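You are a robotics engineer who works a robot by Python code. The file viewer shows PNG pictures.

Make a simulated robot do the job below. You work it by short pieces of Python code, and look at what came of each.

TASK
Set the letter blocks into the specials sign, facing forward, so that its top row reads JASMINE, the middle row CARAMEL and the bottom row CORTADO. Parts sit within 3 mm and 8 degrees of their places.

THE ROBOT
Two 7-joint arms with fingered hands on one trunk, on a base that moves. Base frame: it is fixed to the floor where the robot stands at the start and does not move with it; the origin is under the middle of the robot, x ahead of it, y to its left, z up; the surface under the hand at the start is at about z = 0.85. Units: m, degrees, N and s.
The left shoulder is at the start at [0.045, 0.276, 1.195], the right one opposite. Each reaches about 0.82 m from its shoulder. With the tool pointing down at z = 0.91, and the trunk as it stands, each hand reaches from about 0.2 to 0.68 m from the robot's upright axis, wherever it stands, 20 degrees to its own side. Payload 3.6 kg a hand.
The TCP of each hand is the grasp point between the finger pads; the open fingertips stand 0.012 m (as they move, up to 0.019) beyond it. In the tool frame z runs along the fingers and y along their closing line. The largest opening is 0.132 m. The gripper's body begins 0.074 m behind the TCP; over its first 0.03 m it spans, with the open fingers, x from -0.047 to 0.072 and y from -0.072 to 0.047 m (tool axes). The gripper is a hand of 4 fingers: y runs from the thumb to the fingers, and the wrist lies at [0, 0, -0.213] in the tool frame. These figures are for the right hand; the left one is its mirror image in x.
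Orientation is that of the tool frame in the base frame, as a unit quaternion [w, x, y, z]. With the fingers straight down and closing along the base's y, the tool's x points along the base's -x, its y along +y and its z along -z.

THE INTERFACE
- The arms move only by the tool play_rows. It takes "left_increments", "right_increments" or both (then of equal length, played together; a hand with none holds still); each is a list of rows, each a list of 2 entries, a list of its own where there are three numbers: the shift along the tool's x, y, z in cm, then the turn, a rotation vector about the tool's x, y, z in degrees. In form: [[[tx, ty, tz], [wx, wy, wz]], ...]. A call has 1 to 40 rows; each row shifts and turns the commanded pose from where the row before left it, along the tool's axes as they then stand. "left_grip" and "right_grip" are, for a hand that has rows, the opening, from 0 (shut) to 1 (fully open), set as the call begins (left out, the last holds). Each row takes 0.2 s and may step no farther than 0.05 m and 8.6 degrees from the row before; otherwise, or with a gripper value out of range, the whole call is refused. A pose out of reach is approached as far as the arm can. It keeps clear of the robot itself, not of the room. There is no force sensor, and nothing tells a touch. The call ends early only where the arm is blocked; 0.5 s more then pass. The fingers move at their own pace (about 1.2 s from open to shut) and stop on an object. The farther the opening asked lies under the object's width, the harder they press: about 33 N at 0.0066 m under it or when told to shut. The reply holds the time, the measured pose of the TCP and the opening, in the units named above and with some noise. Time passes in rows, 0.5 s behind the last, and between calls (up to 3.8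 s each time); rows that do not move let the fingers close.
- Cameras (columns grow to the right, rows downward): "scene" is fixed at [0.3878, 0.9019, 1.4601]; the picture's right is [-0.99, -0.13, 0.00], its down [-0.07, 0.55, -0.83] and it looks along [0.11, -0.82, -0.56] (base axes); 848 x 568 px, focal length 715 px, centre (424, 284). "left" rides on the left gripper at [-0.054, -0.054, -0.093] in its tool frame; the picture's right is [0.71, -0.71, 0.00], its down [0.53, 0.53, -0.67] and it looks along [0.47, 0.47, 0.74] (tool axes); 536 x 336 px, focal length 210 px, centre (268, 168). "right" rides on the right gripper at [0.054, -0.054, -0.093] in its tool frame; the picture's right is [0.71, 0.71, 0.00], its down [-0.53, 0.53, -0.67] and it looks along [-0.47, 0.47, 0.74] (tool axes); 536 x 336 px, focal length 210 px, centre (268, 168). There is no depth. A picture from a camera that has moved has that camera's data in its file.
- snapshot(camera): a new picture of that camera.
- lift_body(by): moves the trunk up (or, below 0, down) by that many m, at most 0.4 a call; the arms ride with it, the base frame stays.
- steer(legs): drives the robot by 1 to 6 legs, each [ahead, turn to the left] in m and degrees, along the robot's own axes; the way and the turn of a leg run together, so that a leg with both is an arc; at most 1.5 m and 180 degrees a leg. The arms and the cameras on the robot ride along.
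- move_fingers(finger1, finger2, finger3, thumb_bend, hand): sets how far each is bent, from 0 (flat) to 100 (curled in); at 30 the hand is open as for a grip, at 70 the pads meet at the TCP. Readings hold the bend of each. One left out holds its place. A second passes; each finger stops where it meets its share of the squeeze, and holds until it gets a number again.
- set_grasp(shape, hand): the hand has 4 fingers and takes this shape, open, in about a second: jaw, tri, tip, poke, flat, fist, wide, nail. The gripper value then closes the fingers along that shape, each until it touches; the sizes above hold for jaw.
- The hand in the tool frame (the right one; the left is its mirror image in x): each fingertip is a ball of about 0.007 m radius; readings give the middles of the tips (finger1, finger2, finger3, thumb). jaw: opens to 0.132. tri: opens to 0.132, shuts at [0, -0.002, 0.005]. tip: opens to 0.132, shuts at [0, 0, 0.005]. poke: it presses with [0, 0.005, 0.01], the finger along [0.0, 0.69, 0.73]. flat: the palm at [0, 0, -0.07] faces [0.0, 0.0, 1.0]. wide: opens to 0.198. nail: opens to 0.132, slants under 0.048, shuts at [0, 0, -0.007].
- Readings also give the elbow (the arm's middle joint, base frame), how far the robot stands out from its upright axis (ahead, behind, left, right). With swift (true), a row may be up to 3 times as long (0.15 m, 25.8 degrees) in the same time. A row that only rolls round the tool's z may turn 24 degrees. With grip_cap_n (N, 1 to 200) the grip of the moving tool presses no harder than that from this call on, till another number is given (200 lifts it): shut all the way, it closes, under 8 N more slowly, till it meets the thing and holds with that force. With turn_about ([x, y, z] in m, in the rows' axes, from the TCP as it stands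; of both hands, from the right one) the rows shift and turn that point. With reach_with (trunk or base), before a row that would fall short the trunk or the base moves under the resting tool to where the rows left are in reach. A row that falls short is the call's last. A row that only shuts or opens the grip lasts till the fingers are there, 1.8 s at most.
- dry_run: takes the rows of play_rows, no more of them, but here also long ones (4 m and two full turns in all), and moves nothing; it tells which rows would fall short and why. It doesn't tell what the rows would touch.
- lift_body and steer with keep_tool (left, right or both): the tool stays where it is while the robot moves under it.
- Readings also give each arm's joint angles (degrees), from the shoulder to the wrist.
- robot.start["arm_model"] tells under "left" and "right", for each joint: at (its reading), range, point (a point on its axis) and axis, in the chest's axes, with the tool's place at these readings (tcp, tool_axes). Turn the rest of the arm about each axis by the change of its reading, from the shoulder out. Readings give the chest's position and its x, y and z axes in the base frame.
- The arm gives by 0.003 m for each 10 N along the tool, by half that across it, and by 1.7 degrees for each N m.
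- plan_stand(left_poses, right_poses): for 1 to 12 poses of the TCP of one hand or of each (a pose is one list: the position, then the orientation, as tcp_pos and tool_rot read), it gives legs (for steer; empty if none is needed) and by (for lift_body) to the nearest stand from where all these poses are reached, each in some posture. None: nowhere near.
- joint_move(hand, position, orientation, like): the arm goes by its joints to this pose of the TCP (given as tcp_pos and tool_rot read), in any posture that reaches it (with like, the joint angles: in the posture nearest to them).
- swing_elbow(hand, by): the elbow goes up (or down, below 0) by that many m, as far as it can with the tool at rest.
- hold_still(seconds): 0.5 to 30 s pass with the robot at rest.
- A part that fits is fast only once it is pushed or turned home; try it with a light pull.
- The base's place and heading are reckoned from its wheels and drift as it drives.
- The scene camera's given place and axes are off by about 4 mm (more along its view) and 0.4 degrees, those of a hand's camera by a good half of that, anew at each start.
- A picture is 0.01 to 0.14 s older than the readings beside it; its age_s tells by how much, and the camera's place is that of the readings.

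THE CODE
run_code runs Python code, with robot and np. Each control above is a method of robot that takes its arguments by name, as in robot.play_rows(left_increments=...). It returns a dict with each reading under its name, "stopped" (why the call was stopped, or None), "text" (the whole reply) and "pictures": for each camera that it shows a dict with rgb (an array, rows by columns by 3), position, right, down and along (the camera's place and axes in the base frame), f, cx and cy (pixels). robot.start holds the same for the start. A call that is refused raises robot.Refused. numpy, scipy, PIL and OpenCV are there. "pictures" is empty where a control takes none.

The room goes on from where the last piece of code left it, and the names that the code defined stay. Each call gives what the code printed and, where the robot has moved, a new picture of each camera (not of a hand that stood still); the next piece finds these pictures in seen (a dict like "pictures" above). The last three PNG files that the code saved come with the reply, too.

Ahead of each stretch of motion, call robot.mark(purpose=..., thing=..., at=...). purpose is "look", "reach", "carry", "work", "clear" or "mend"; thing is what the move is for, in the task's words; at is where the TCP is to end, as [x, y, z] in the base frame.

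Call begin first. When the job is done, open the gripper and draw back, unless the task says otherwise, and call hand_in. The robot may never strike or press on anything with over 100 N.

Request:
begin()

```text
The code runs in /workdir/runs/start0.
clock: 0.0
left_tcp_pos: [0.3666, 0.3407, 1.2312]
left_tool_rot: [-0.001, 0.0, 1.0, 0.001]
left_opening: 0.1317
left_shape: jaw
left_bend: [30.0, 30.0, 30.0, 30.0]
left_fingertips: [[-0.0731, 0.0002, 0.005], [-0.0003, 0.0735, 0.0049], [0.0732, -0.0003, 0.0046], [0.0001, -0.0721, 0.005]]
left_joint angles: [98.4, 83.5, -55.6, 105.0, -60.6, 115.2, -37.2]
left_elbow: [0.1902, 0.5265, 1.3094]
right_tcp_pos: [0.3558, -0.0074, 1.2188]
right_tool_rot: [0.001, 0.001, 1.0, 0.0]
right_opening: 0.1318
right_shape: jaw
right_bend: [30.0, 30.0, 30.0, 30.0]
right_fingertips: [[0.0715, 0.0003, 0.0049], [-0.0004, 0.0727, 0.0052], [-0.0719, 0.0002, 0.0053], [-0.0005, -0.0734, 0.0055]]
right_joint angles: [109.5, 27.8, -53.2, 88.3, 111.2, -111.4, 1.6]
right_elbow: [0.3355, -0.2726, 1.3214]
trunk travel left (down, up): [-0.45, 0.226]
robot x, y, heading: [-0.0043, -0.0021, 0.0]
stands out: [0.447, 0.25, 0.594, 0.351]
chest position: [0.005, 0.0008, 1.1724]
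chest axes: [[0.9998, -0.0001, -0.0217], [0.0, 1.0, 0.0], [0.0217, 0.0, 0.9998]]
at 0 s; pictures: scene, right, left
```

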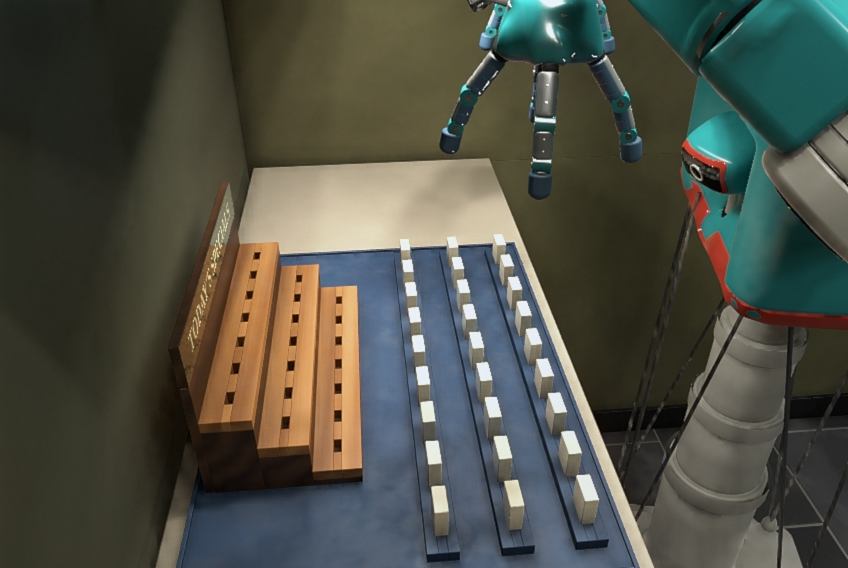

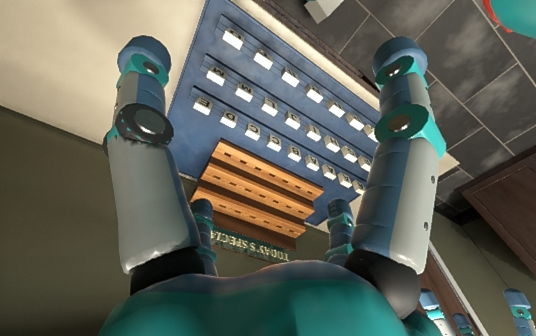

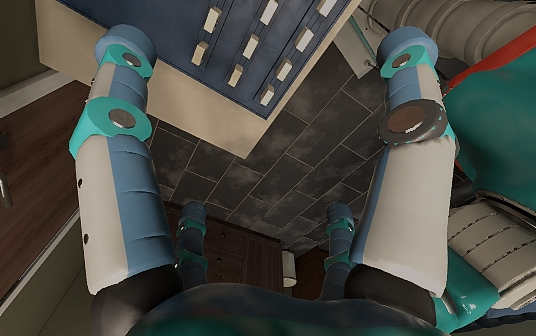

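```python
from PIL import Image
import numpy as np, cv2
st=robot.start
print(st.keys())
for k,p in st['pictures'].items():
    print(k,{a:(b if a!='rgb' else b.shape) for a,b in p.items()})
def save(img,name,box=None,s=3):
    im=Image.fromarray(img)
    if box: im=im.crop(box)
    im=im.resize((int(im.width*s),int(im.height*s)),Image.LANCZOS)
    im.save(name)
save(st['pictures']['scene']['rgb'],'a.png',(160,170,660,568),3)
save(st['pictures']['right']['rgb'],'b.png',(170,0,400,270),5)
save(st['pictures']['left']['rgb'],'c.png',(130,0,400,170),4)
print(st['arm_model'])
print(st['text'])
```

```text
dict_keys(['stopped', 'text', 'clock', 'left_tcp_pos', 'left_tool_rot', 'left_opening', 'left_shape', 'left_bend', 'left_fingertips', 'left_joint angles', 'left_elbow', 'right_tcp_pos', 'right_tool_rot', 'right_opening', 'right_shape', 'right_bend', 'right_fingertips', 'right_joint angles', 'right_elbow', 'trunk travel left (down, up)', 'robot x, y, heading', 'stands out', 'chest position', 'chest axes', 'pictures', 'arm_model'])
scene {'position': array([0.3878, 0.9019, 1.4601]), 'right': array([-0.9918, -0.1278,  0.    ]), 'down': array([-0.0711,  0.5521, -0.8307]), 'along': array([ 0.1062, -0.8239, -0.5567]), 'f': 714.7, 'cx': 424.0, 'cy': 284.0, 'age_s': 0.081, 'rgb': (568, 848, 3)}
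right {'position': array([ 0.3011, -0.0609,  1.3119]), 'right': array([-0.7067,  0.7075,  0.0017]), 'down': array([0.5263, 0.5241, 0.6696]), 'along': array([ 0.4728,  0.4742, -0.7427]), 'f': 210.1, 'cx': 268.0, 'cy': 168.0, 'age_s': 0.048, 'rgb': (336, 536, 3)}
left {'position': array([0.4198, 0.2864, 1.3239]), 'right': array([-0.7065, -0.7077,  0.0019]), 'down': array([-0.5256,  0.5265,  0.6683]), 'along': array([-0.4739,  0.4712, -0.7439]), 'f': 210.1, 'cx': 268.0, 'cy': 168.0, 'age_s': 0.051, 'rgb': (336, 536, 3)}
{'left': {'at': [98.39, 83.48, -55.59, 105.05, -60.58, 115.23, -37.24], 'range': [[-66.0, 170.0], [-23.0, 147.0], [-147.0, 147.0], [2.0, 144.0], [-164.0, 164.0], [-115.0, 115.0], [-172.0, 172.0]], 'point': [[0.019, 0.2145, 0.0015], [0.0389, 0.2757, 0.0235], [0.0761, 0.356, 0.0541], [0.1823, 0.5282, 0.1413], [0.2481, 0.4821, 0.195], [0.3536, 0.3412, 0.2809], [0.3548, 0.3412, 0.2259]], 'axis': [[0.0002, -0.9553, -0.2956], [-0.1467, -0.2924, 0.945], [-0.3976, -0.8573, -0.327], [0.6328, 0.0019, -0.7743], [-0.5384, 0.7197, -0.4383], [0.7955, 0.6057, 0.0172], [-0.0218, 0.0003, 0.9998]], 'slides': [False, False, False, False, False, False, False], 'tcp': [0.3582, 0.3411, 0.068], 'tool_axes': [[-0.9998, -0.0007, -0.0218], [-0.0007, 1.0, -0.0003], [0.0218, -0.0003, -0.9998]]}, 'right': {'at': [109.47, 27.83, -53.22, 88.29, 111.22, -111.39, 1.6], 'range': [[-66.0, 170.0], [-23.0, 147.0], [-147.0, 147.0], [2.0, 144.0], [-164.0, 164.0], [-115.0, 115.0], [-172.0, 172.0]], 'point': [[0.019, -0.2146, 0.0015], [0.0379, -0.2747, 0.0271], [0.1246, -0.2822, 0.0616], [0.3252, -0.2724, 0.1523], [0.3492, -0.1897, 0.1963], [0.3428, -0.0075, 0.2677], [0.344, -0.0074, 0.2127]], 'axis': [[-0.0002, -0.9554, 0.2955], [0.3341, -0.2786, -0.9004], [0.9263, -0.0796, 0.3683], [-0.3719, -0.3499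, 0.8598], [-0.0328, 0.9306, 0.3645], [0.9994, 0.0265, 0.0222], [0.0222, 0.0005, -0.9998]], 'slides': [False, False, False, False, False, False, False], 'tcp': [0.3475, -0.0074, 0.0549], 'tool_axes': [[-0.9998, 0.0013, -0.0222], [0.0013, 1.0, 0.0005], [0.0222, 0.0005, -0.9998]]}}
clock: 0.0
left_tcp_pos: [0.3666, 0.3407, 1.2312]
left_tool_rot: [-0.001, 0.0, 1.0, 0.001]
left_opening: 0.1317
left_shape: jaw
left_bend: [30.0, 30.0, 30.0, 30.0]
left_fingertips: [[-0.0731, 0.0002, 0.005], [-0.0003, 0.0735, 0.0049], [0.0732, -0.0003, 0.0046], [0.0001, -0.0721, 0.005]]
left_joint angles: [98.4, 83.5, -55.6, 105.0, -60.6, 115.2, -37.2]
left_elbow: [0.1902, 0.5265, 1.3094]
right_tcp_pos: [0.3558, -0.0074, 1.2188]
right_tool_rot: [0.001, 0.001, 1.0, 0.0]
right_opening: 0.1318
right_shape: jaw
right_bend: [30.0, 30.0, 30.0, 30.0]
right_fingertips: [[0.0715, 0.0003, 0.0049], [-0.0004, 0.0727, 0.0052], [-0.0719, 0.0002, 0.0053], [-0.0005, -0.0734, 0.0055]]
right_joint angles: [109.5, 27.8, -53.2, 88.3, 111.2, -111.4, 1.6]
right_elbow: [0.3355, -0.2726, 1.3214]
trunk travel left (down, up): [-0.45, 0.226]
robot x, y, heading: [-0.0043, -0.0021, 0.0]
stands out: [0.447, 0.25, 0.594, 0.351]
chest position: [0.005, 0.0008, 1.1724]
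chest axes: [[0.9998, -0.0001, -0.0217], [0.0, 1.0, 0.0], [0.0217, 0.0, 0.9998]]
at 0 s; pictures: a.png, b.png, c.png
```

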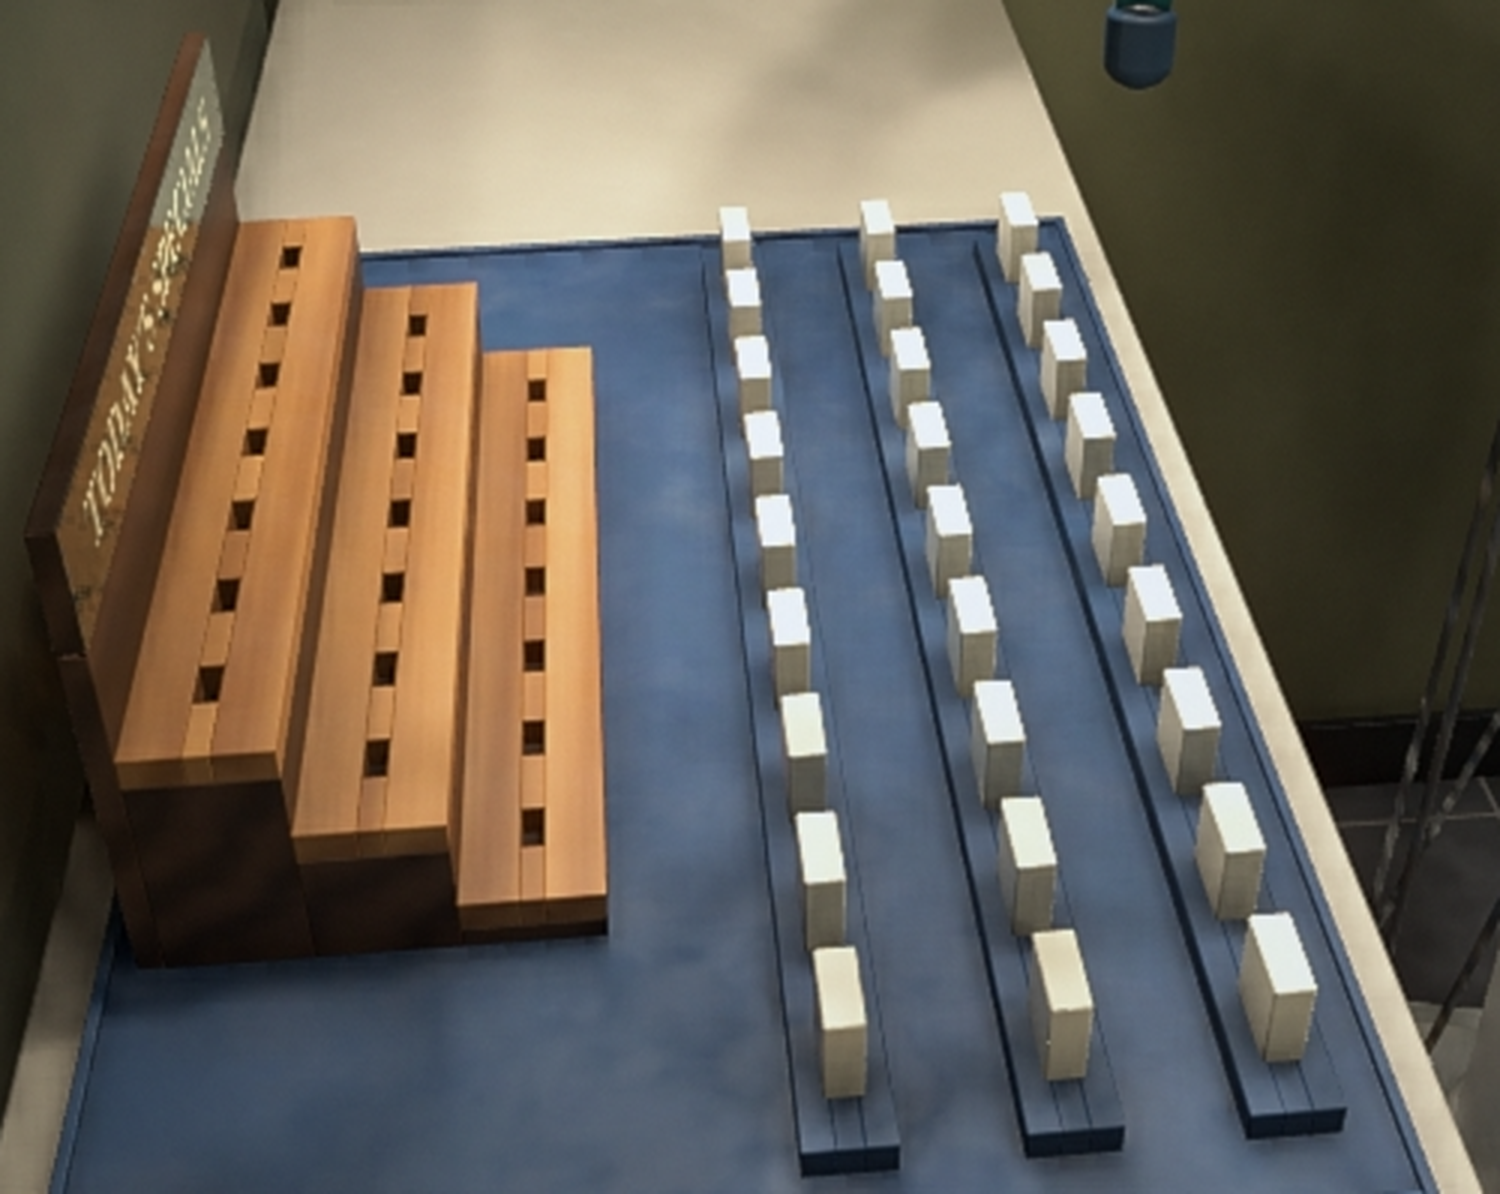

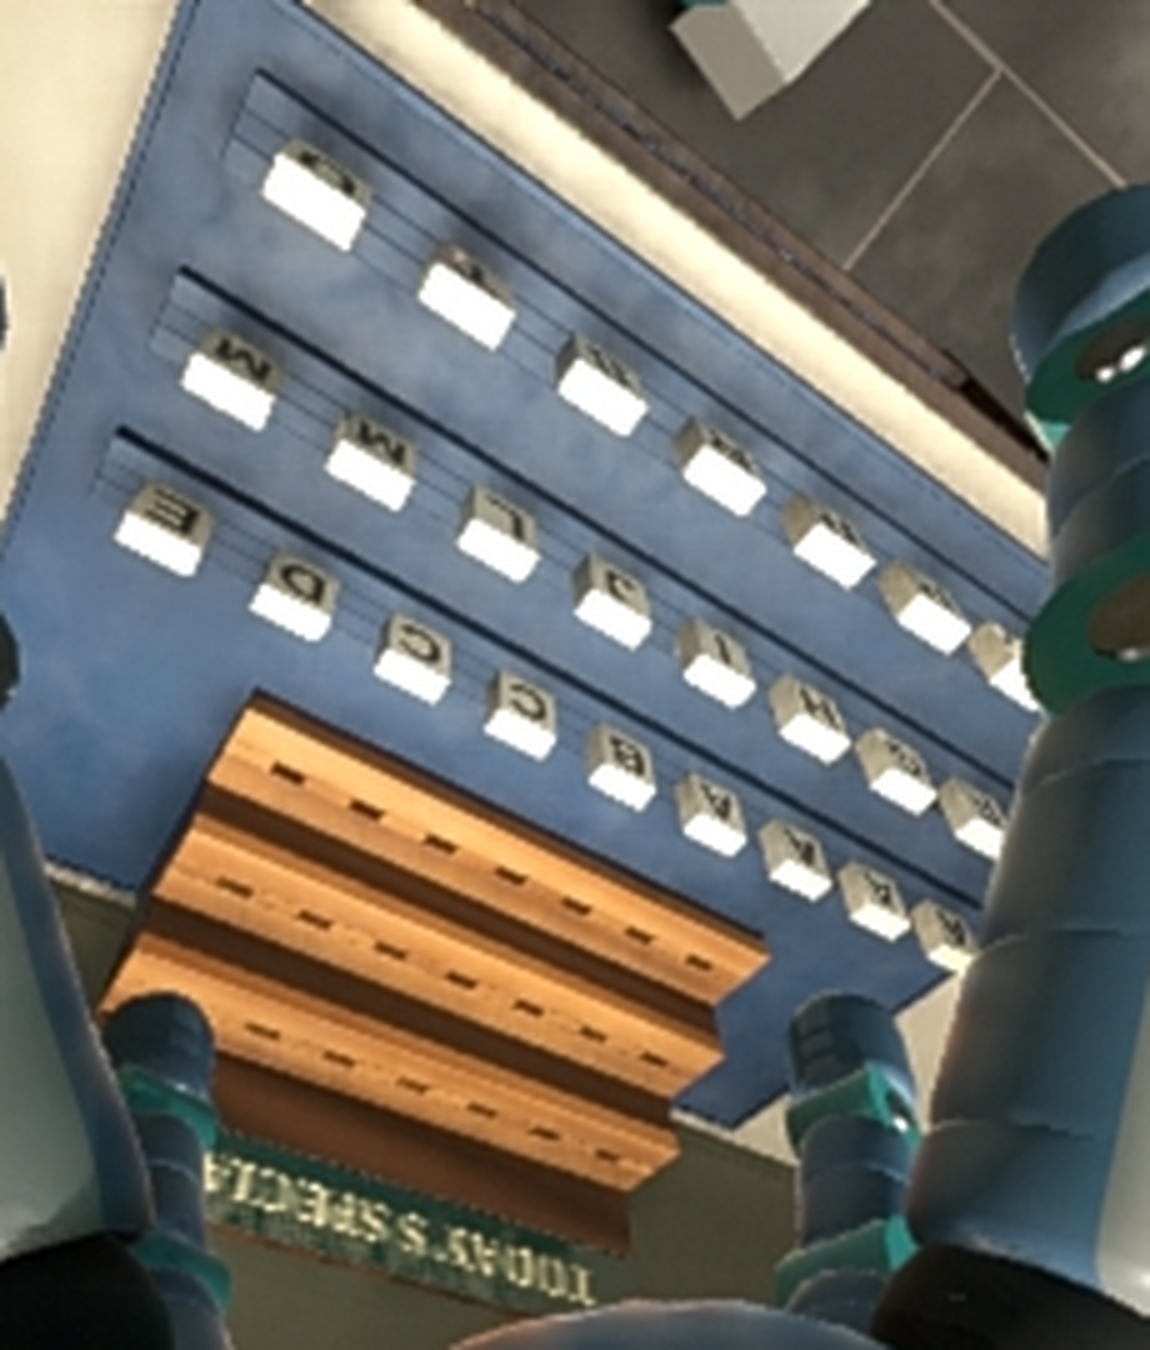

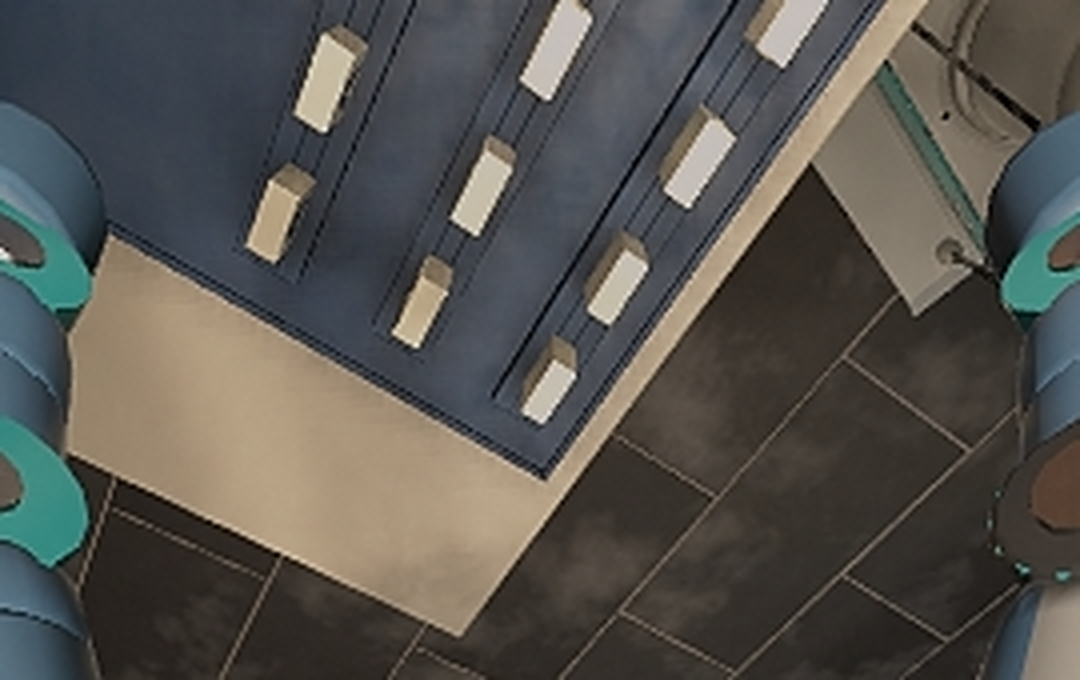

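```python
import pickle
def avgshot(cam,n=8):
    ps=[robot.snapshot(camera=cam)['pictures'][cam] for i in range(n)]
    p=dict(ps[0]); p['img']=np.mean([q['rgb'].astype(float) for q in ps],0)
    p['rgb']=np.clip(p['img']+.5,0,255).astype(np.uint8)
    for k in ['position','right','down','along']:
        p[k]=np.mean([q[k] for q in ps],0)
    p['sd']=np.std([q['position'] for q in ps],0)
    return p
r=robot.snapshot(camera='scene'); print(r['text'])
S0=avgshot('scene');R0=avgshot('right');L0=avgshot('left')
print(R0['position'],R0['sd'],L0['position'],L0['sd'])
def ray(p,u,v):
    d=p['right']*(u-p['cx'])/p['f']+p['down']*(v-p['cy'])/p['f']+p['along']
    return d/np.linalg.norm(d)
def onz(p,u,v,z):
    d=ray(p,u,v); return p['position']+d*(z-p['position'][2])/d[2]
def proj(p,X):
    X=np.asarray(X,float)-p['position']
    w=X@p['along']
    return np.stack([p['cx']+p['f']*(X@p['right'])/w,p['cy']+p['f']*(X@p['down'])/w],-1)
def tri(obs):
    A=np.zeros((3,3));b=np.zeros(3)
    for p,u,v in obs:
        d=ray(p,u,v);M=np.eye(3)-np.outer(d,d);A+=M;b+=M@p['position']
    X=np.linalg.solve(A,b)
    return X,[np.round(proj(p,X)-[u,v],1) for p,u,v in obs]
def rect(p,o,ex,ey,w,h,res=0.0005):
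    a,b=np.meshgrid(np.arange(int(w/res))*res,np.arange(int(h/res))*res)
    X=np.asarray(o)+a[...,None]*np.asarray(ex)+b[...,None]*np.asarray(ey)
    uv=proj(p,X).astype(np.float32)
    return cv2.remap(p['rgb'],uv[...,0]-.5,uv[...,1]-.5,cv2.INTER_CUBIC)
print(tri([(S0,160+735/3,170+222/3),(R0,170+160/5,545/5)]))
print(tri([(S0,160+1018/3,170+207/3),(R0,170+313/5,205/5)]))
print(tri([(S0,160+840/3,170+985/3),(L0,130+272/4,225/4)]))
print(tri([(S0,160+1280/3,170+953/3),(L0,130+548/4,392/4)]))
print(tri([(S0,160+536/3,170+390/3),(R0,170+288/5,773/5)]))
print(tri([(S0,160+533/3,170+828/3),(R0,170+700/5,963/5)]))
print(tri([(S0,160+417/3,170+324/3),(R0,170+235/5,885/5)]))
print(tri([(S0,160+376/3,170+758/3),(R0,170+655/5,1060/5)]))
print(tri([(S0,160+207/3,170+685/3),(R0,170+608/5,1156/5)]))
save(R0['rgb'],'b.png',(180,10,390,210),7)
save(S0['rgb'],'a.png',(170,330,420,500),6)
```

```text
taken
[ 0.3011 -0.0609  1.3119] [0.00000000e+00 0.00000000e+00 2.22044605e-16] [0.4198 0.2864 1.3239] [0. 0. 0.]
(array([ 0.53570346, -0.01568054,  0.91075139]), [array([-0.5, -0.3]), array([ 0.3, -0.3])])
(array([ 0.39552321, -0.04744745,  0.91136946]), [array([-0.7, -0.2]), array([ 0.5, -0.5])])
(array([0.43308841, 0.44808116, 0.9070331 ]), [array([-2.4, -0.3]), array([1.1, 0.9])])
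(array([0.29097377, 0.41588949, 0.90544588]), [array([-1. ,  0.1]), array([0.3, 0.3])])
(array([0.61208853, 0.10463141, 0.88492016]), [array([-0.8, -0.5]), array([ 0.4, -0.3])])
(array([0.55164243, 0.37368867, 0.88522603]), [array([-1.5, -0.8]), array([ 0.5, -0.4])])
(array([0.66182278, 0.11527491, 0.92430718]), [array([-0.5, -0.4]), array([ 0.2, -0.2])])
(array([0.60206613, 0.38492303, 0.92499285]), [array([-1.5, -1. ]), array([ 0.5, -0.4])])
(array([0.65329515, 0.3957198 , 0.96356831]), [array([-1.7, -1.3]), array([ 0.5, -0.5])])
at 0 s; pictures: b.png, a.png
```

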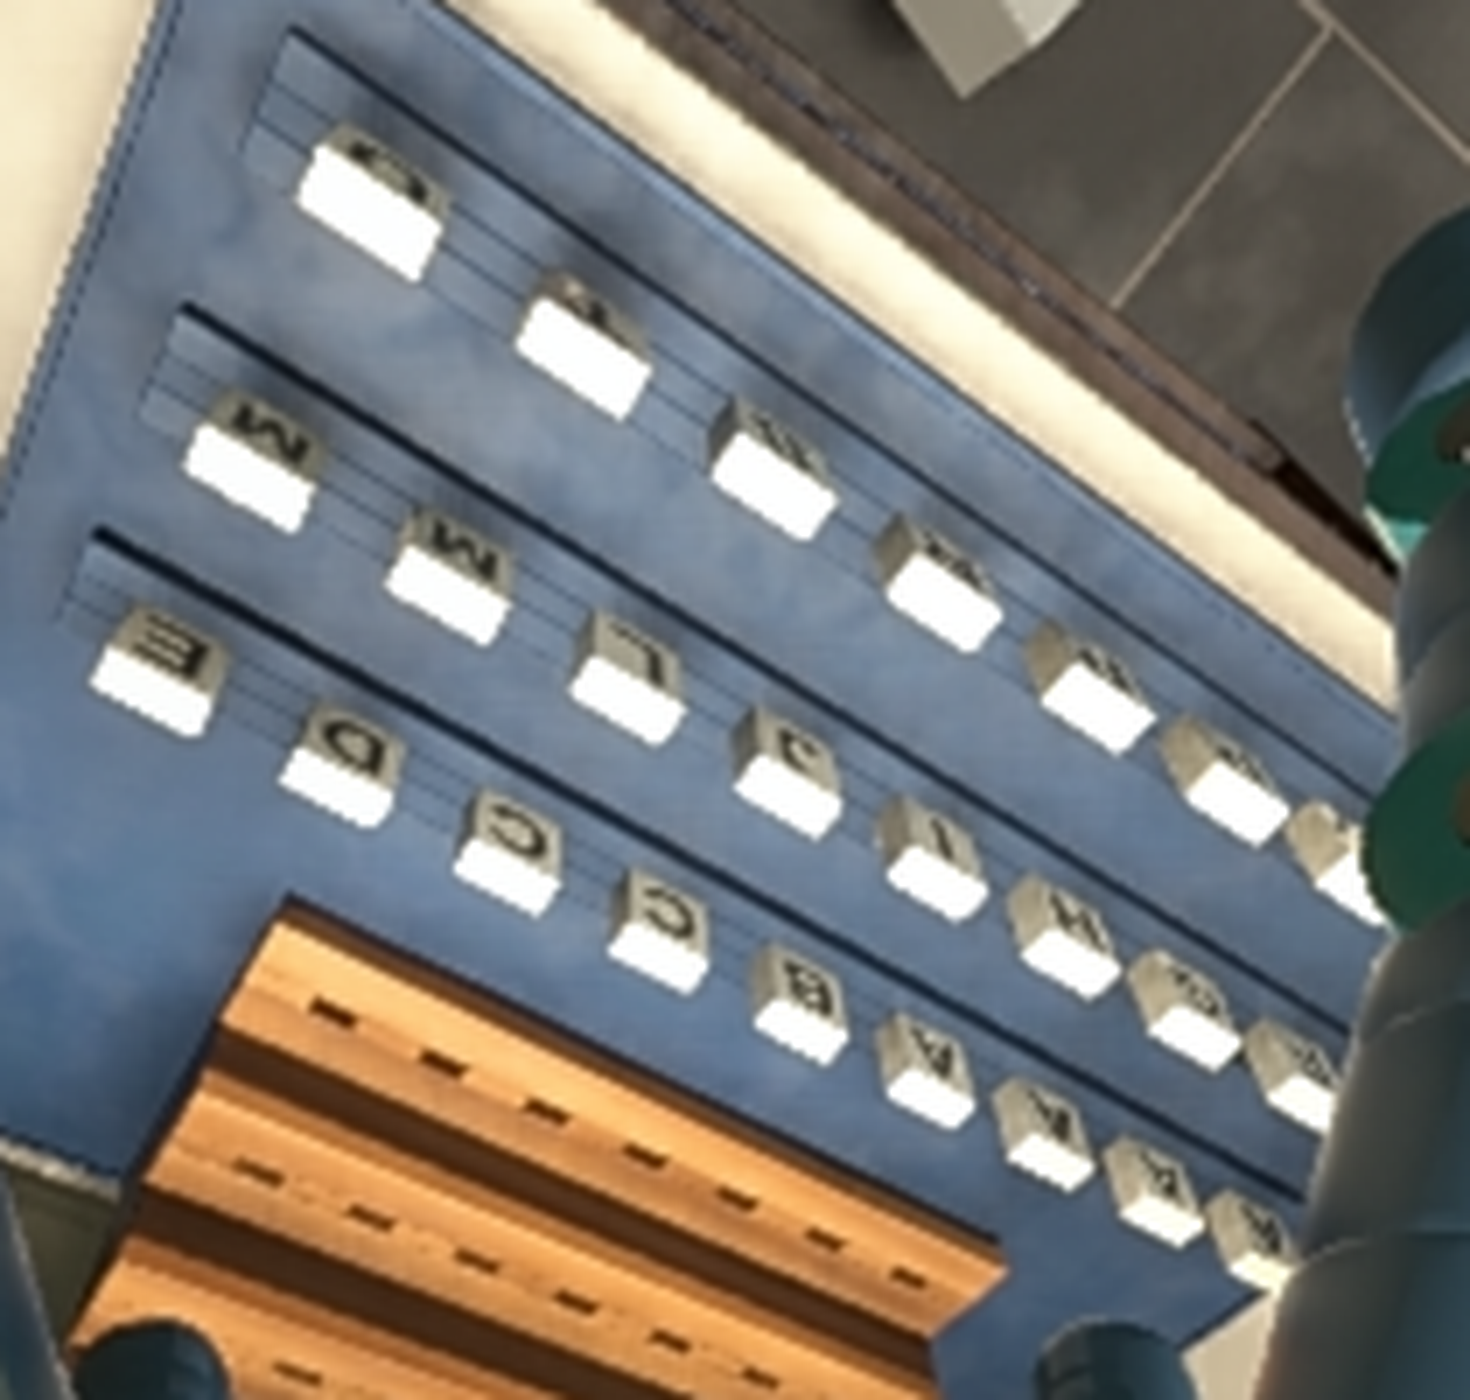

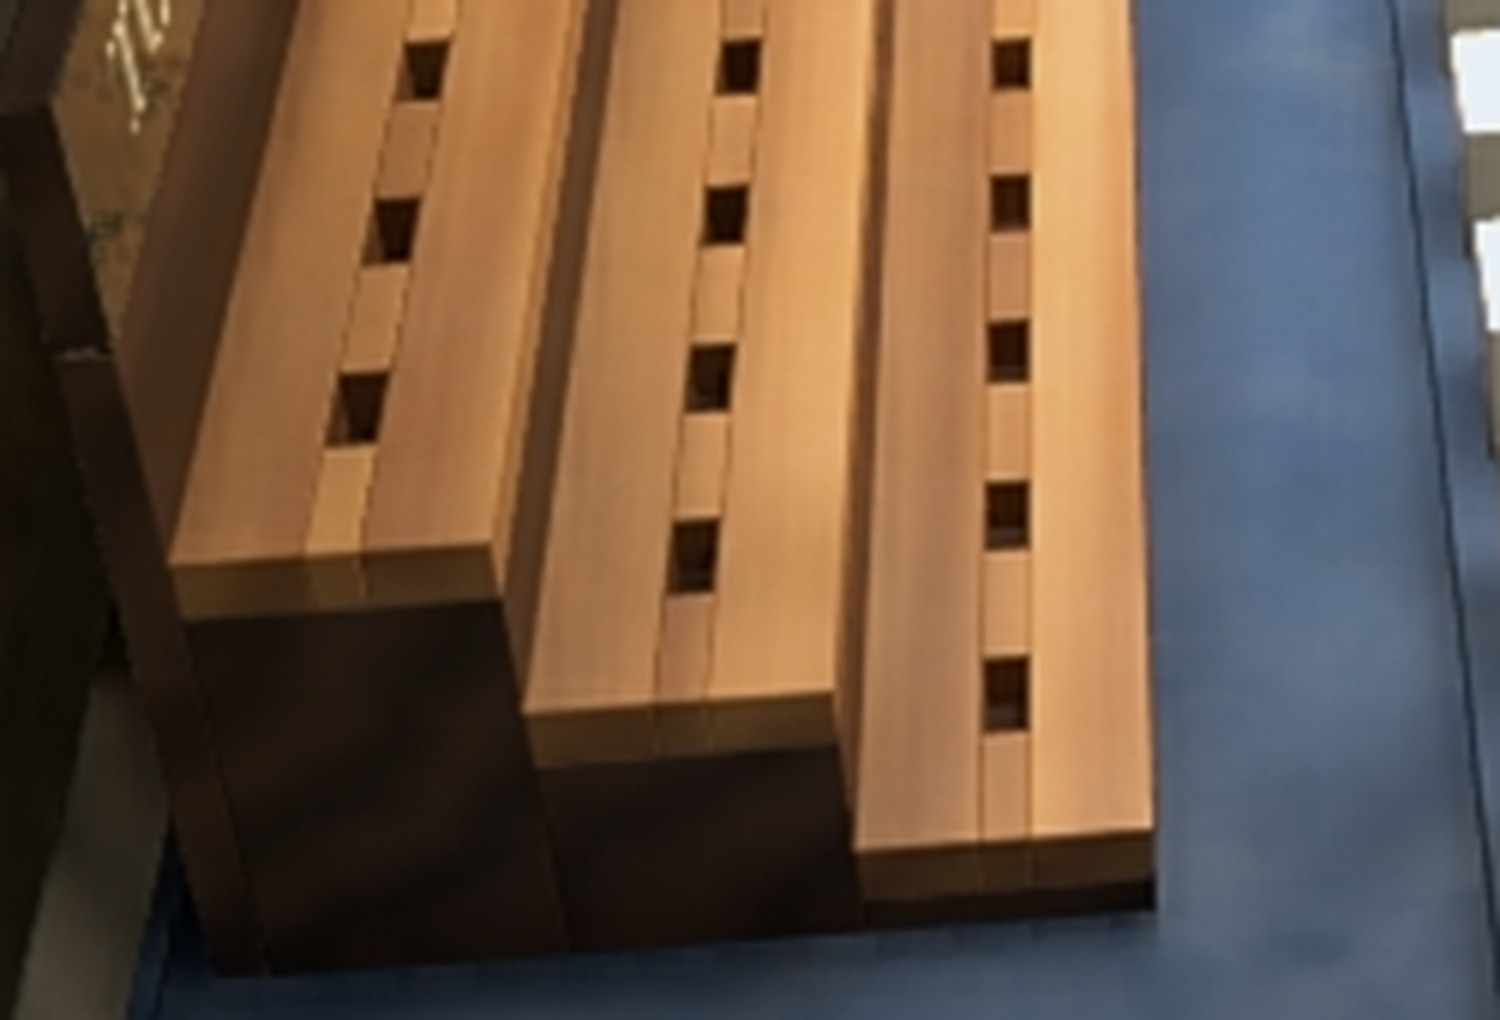

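```python
th=np.radians(12.7)
ex=np.array([np.cos(th),np.sin(th),0]);ey=np.array([-np.sin(th),np.cos(th),0]);ez=np.array([0,0,1.])
# bottom row, scene
c=np.array([0.5519,0.3737,0.885])
ims=[]
for c in [np.array([0.5516,0.3737,0.885]),np.array([0.6021,0.3849,0.925]),np.array([0.6533,0.3957,0.9636])]:
    ims.append(rect(S0,c+ex*0.035-ey*0.11,-ex,ey,0.07,0.16,0.0002))
Image.fromarray(np.hstack(ims)).save('a.png')
ims=[]
for p,c in [(S0,[0.4331,0.4481,0.907]),(L0,[0.4331,0.4481,0.907]),(R0,[0.5357,-0.0157,0.9107]),(R0,[0.3955,-0.0474,0.9113])]:
    c=np.array(c)
    ims.append(rect(p,c+ex*0.035-ey*0.08,-ex,ey,0.07,0.16,0.0002))
Image.fromarray(np.hstack(ims)).save('b.png')
save(S0['rgb'],'c.png',(410,440,630,568),7)
```

```text
at 0 s; pictures: a.png, b.png, c.png
```

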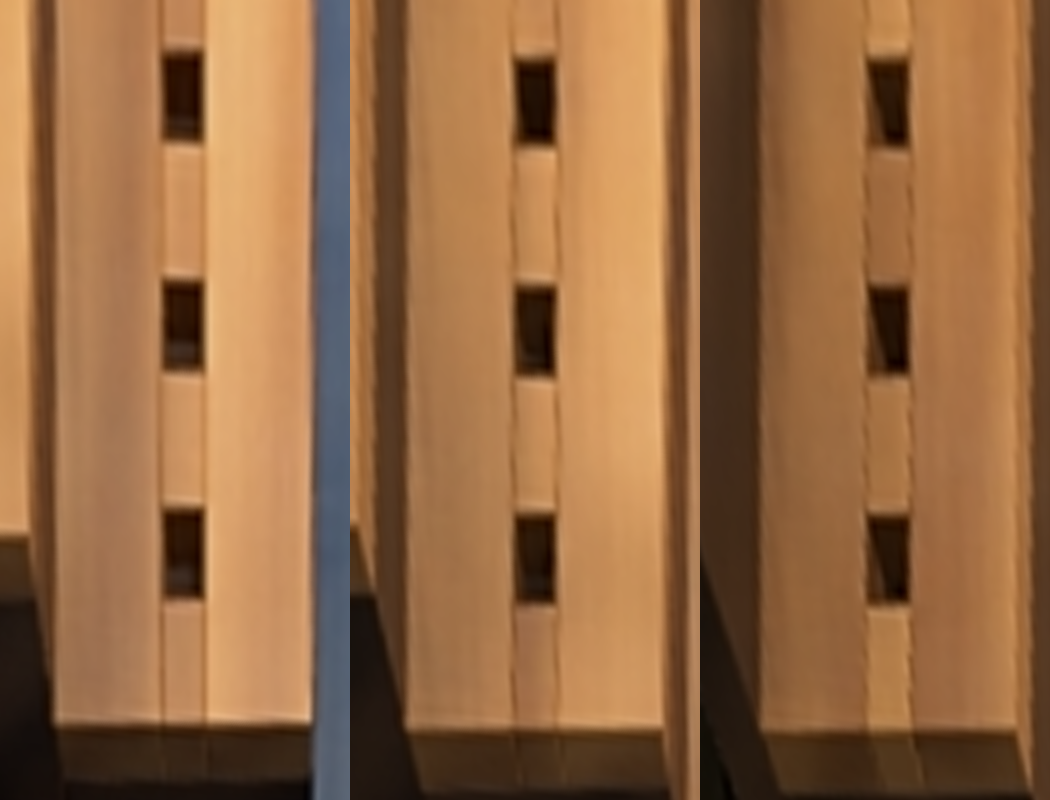

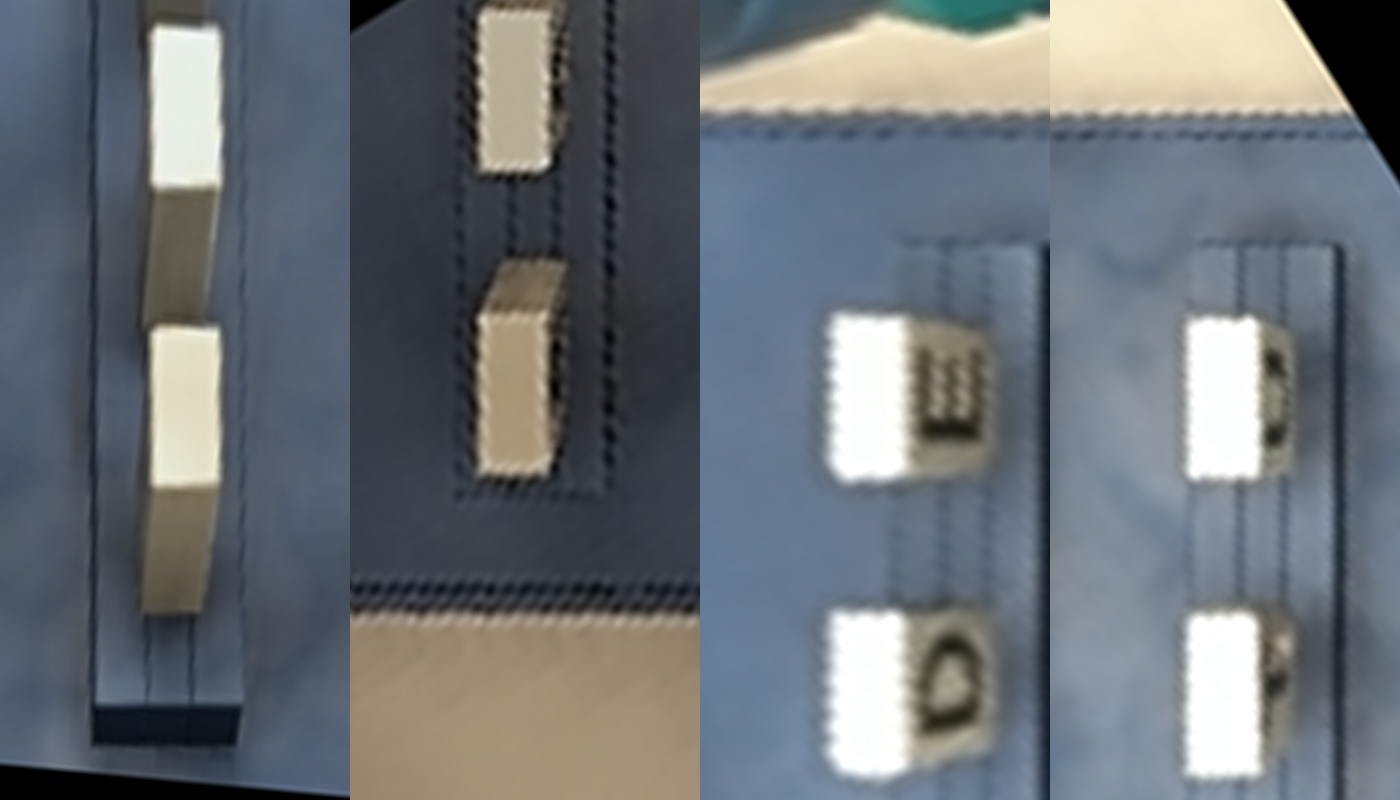

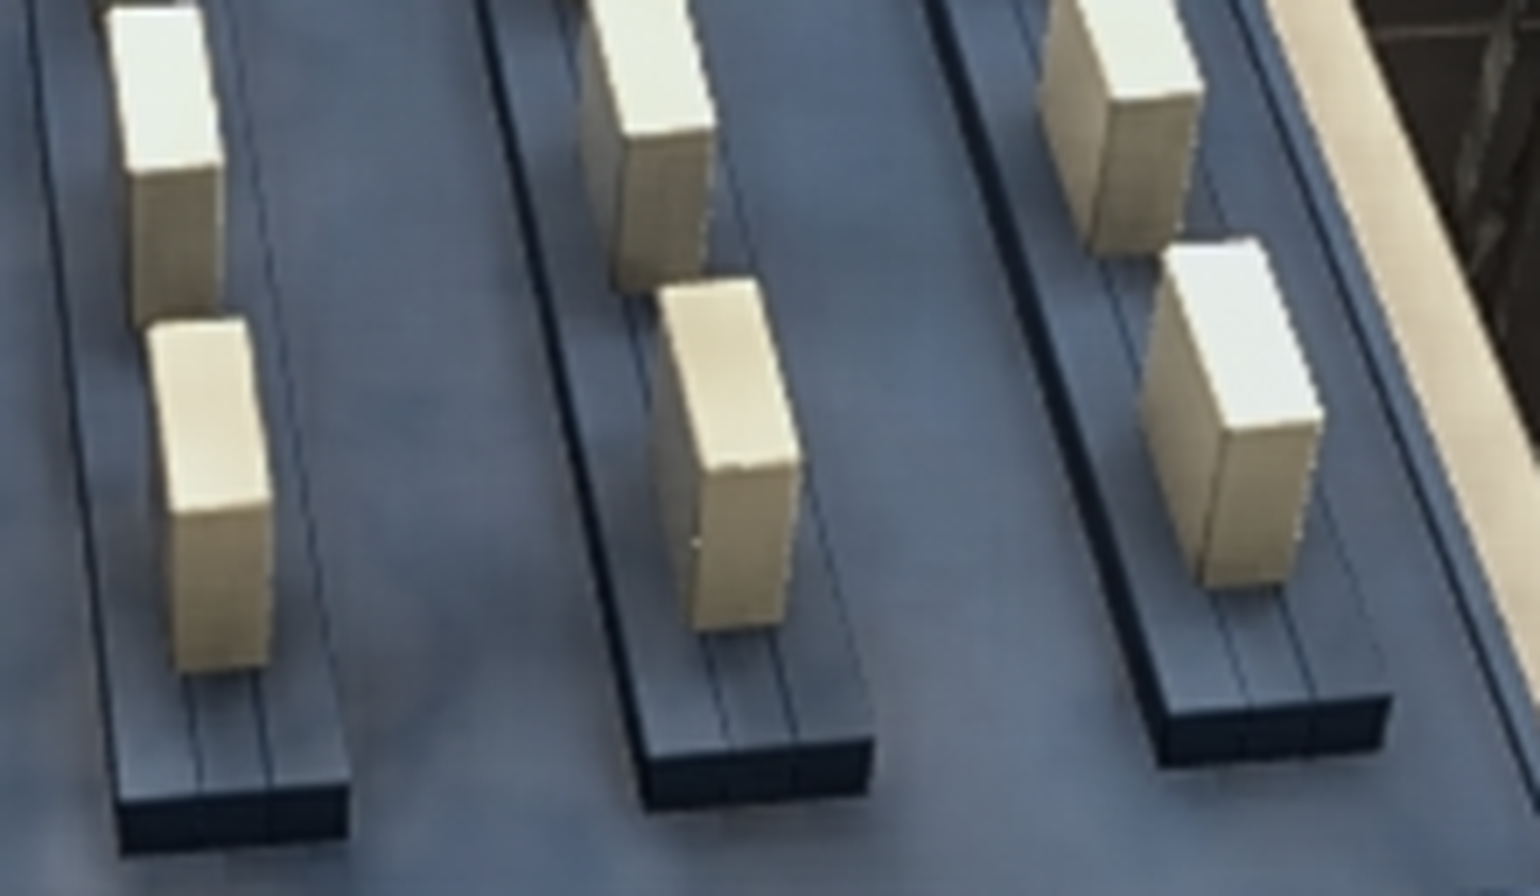

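```python
def onplane(p,u,v,P,n):
    d=ray(p,u,v); return p['position']+d*((P-p['position'])@n)/(d@n)
O=np.array([0.5516,0.3737,0.0])
def loc(X): X=np.asarray(X)-O; return np.round([X@ex,X@ey,X[2]],4)
Pend=onz(S0,170+1153/6,330+826/6,0.885); print('front corner',loc(Pend))
for nm,(u,v) in dict(s1b=(858,850),s2f=(833,690),s2b=(525,712),s3f=(490,542),s3b=(170,565),base_f=(1155,910),base_b=(220,975),base_b2=(268,972),plank=(1155,885),bd_top=(50,103),bd_top2=(0,112),mid=(105,352),mid2=(60,355)).items():
    print(nm,loc(onplane(S0,170+u/6,330+v/6,Pend,ey)))
# block
Pb=onz(S0,410+172/7,440+513/7,0.907);print(loc(Pb))
for u,v in [(270,505),(176,671),(266,666)]:
    print(loc(onplane(S0,410+u/7,440+v/7,Pb,ey)))
Pr=onz(S0,410+120/7,440+800/7,0.867);print(loc(Pr),loc(onplane(S0,410+122/7,440+855/7,Pr,ey)))
# table edges
for u,v in [(490,158),(253,168),(660,568),(157,568)]:
    X=onz(S0,u,v,0.85);print(np.round(X,3),loc(X))
X=onz(L0,247,158,0.85);print(np.round(X,3),loc(X))
save(S0['rgb'],'a.png',(420,0,670,210),6)
save(S0['rgb'],'b.png',(150,170,300,400),6)
from scipy.spatial.transform import Rotation as Rot
def R_of(q): return Rot.from_quat([q[1],q[2],q[3],q[0]]).as_matrix()
def q_of(R): q=Rot.from_matrix(R).as_quat(); return [q[3],q[0],q[1],q[2]]
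Rg=np.stack([ey,ex,-ez],1); print(np.linalg.det(Rg),q_of(Rg))
poses=[[0.653,0.396,0.995],[0.713,0.126,0.995],[0.653,0.396,1.03],[0.713,0.126,1.03],[0.5516,0.3737,0.915],[0.612,0.105,0.915],[0.291,0.416,0.897],[0.3955,-0.047,0.897],[0.5357,-0.0157,0.897],[0.433,0.448,0.897]]
print(robot.plan_stand(left_poses=[p+q_of(Rg) for p in poses]))
for p in poses: print(p,robot.plan_stand(left_poses=[p+q_of(Rg)])['text'])
```

```text
front corner [-0.0273  0.034   0.885 ]
s1b [0.0238 0.034  0.8843]
s2f [0.0246 0.034  0.9237]
s2b [0.0757 0.034  0.9235]
s3f [0.0763 0.034  0.9628]
s3b [0.1272 0.034  0.9624]
base_f [-0.0266  0.034   0.8635]
base_b [0.1356 0.034  0.8644]
base_b2 [0.1274 0.034  0.8642]
plank [-0.0269  0.034   0.8699]
bd_top [0.1283 0.034  1.0578]
bd_top2 [0.1358 0.034  1.0566]
mid [0.1292 0.034  1.0084]
mid2 [0.136  0.034  1.0083]
[-0.0944  0.116   0.907 ]
[-0.1077  0.116   0.9071]
[-0.0953  0.116   0.8735]
[-0.1078  0.116   0.873 ]
[-0.0861  0.131   0.867 ] [-0.0864  0.131   0.8548]
[ 0.428 -0.486  0.85 ] [-0.3093 -0.8112  0.85  ]
[ 0.901 -0.375  0.85 ] [ 0.1765 -0.8072  0.85  ]
[0.216 0.457 0.85 ] [-0.309  0.155  0.85 ]
[0.696 0.519 0.85 ] [0.1731 0.1098 0.85  ]
[0.189 0.602 0.85 ] [-0.3037  0.3026  0.85  ]
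1.0 [np.float64(-0.0), np.float64(0.6245613643378697), np.float64(0.7809757372520728), np.float64(0.0)]
{'stopped': None, 'text': 'legs: [[0.0, -60.0]]\nby: 0.0', 'legs': [[0.0, -60.0]], 'by': 0.0, 'pictures': {}}
[0.653, 0.396, 0.995] legs: [[0.0, -90.0], [-0.075, 0.0], [0.0, 30.0]]
by: 0.0
[0.713, 0.126, 0.995] legs: [[0.0, -60.0]]
by: 0.0
[0.653, 0.396, 1.03] legs: [[0.0, -90.0], [-0.075, 0.0], [0.0, 30.0]]
by: 0.0
[0.713, 0.126, 1.03] legs: [[0.0, -60.0]]
by: 0.0
[0.5516, 0.3737, 0.915] legs: [[0.0, -90.0], [0.075, 0.0], [0.0, 75.0]]
by: 0.0
[0.612, 0.105, 0.915] legs: [[0.0, -90.0], [0.075, 0.0], [0.0, 75.0]]
by: -0.1
[0.291, 0.416, 0.897] legs: []
by: 0.0
[0.3955, -0.047, 0.897] legs: []
by: 0.0
[0.5357, -0.0157, 0.897] legs: [[0.0, -90.0], [0.075, 0.0], [0.0, 75.0]]
by: 0.0
[0.433, 0.448, 0.897] legs: []
by: 0.0
at 0 s; pictures: scene, a.png, b.png
```

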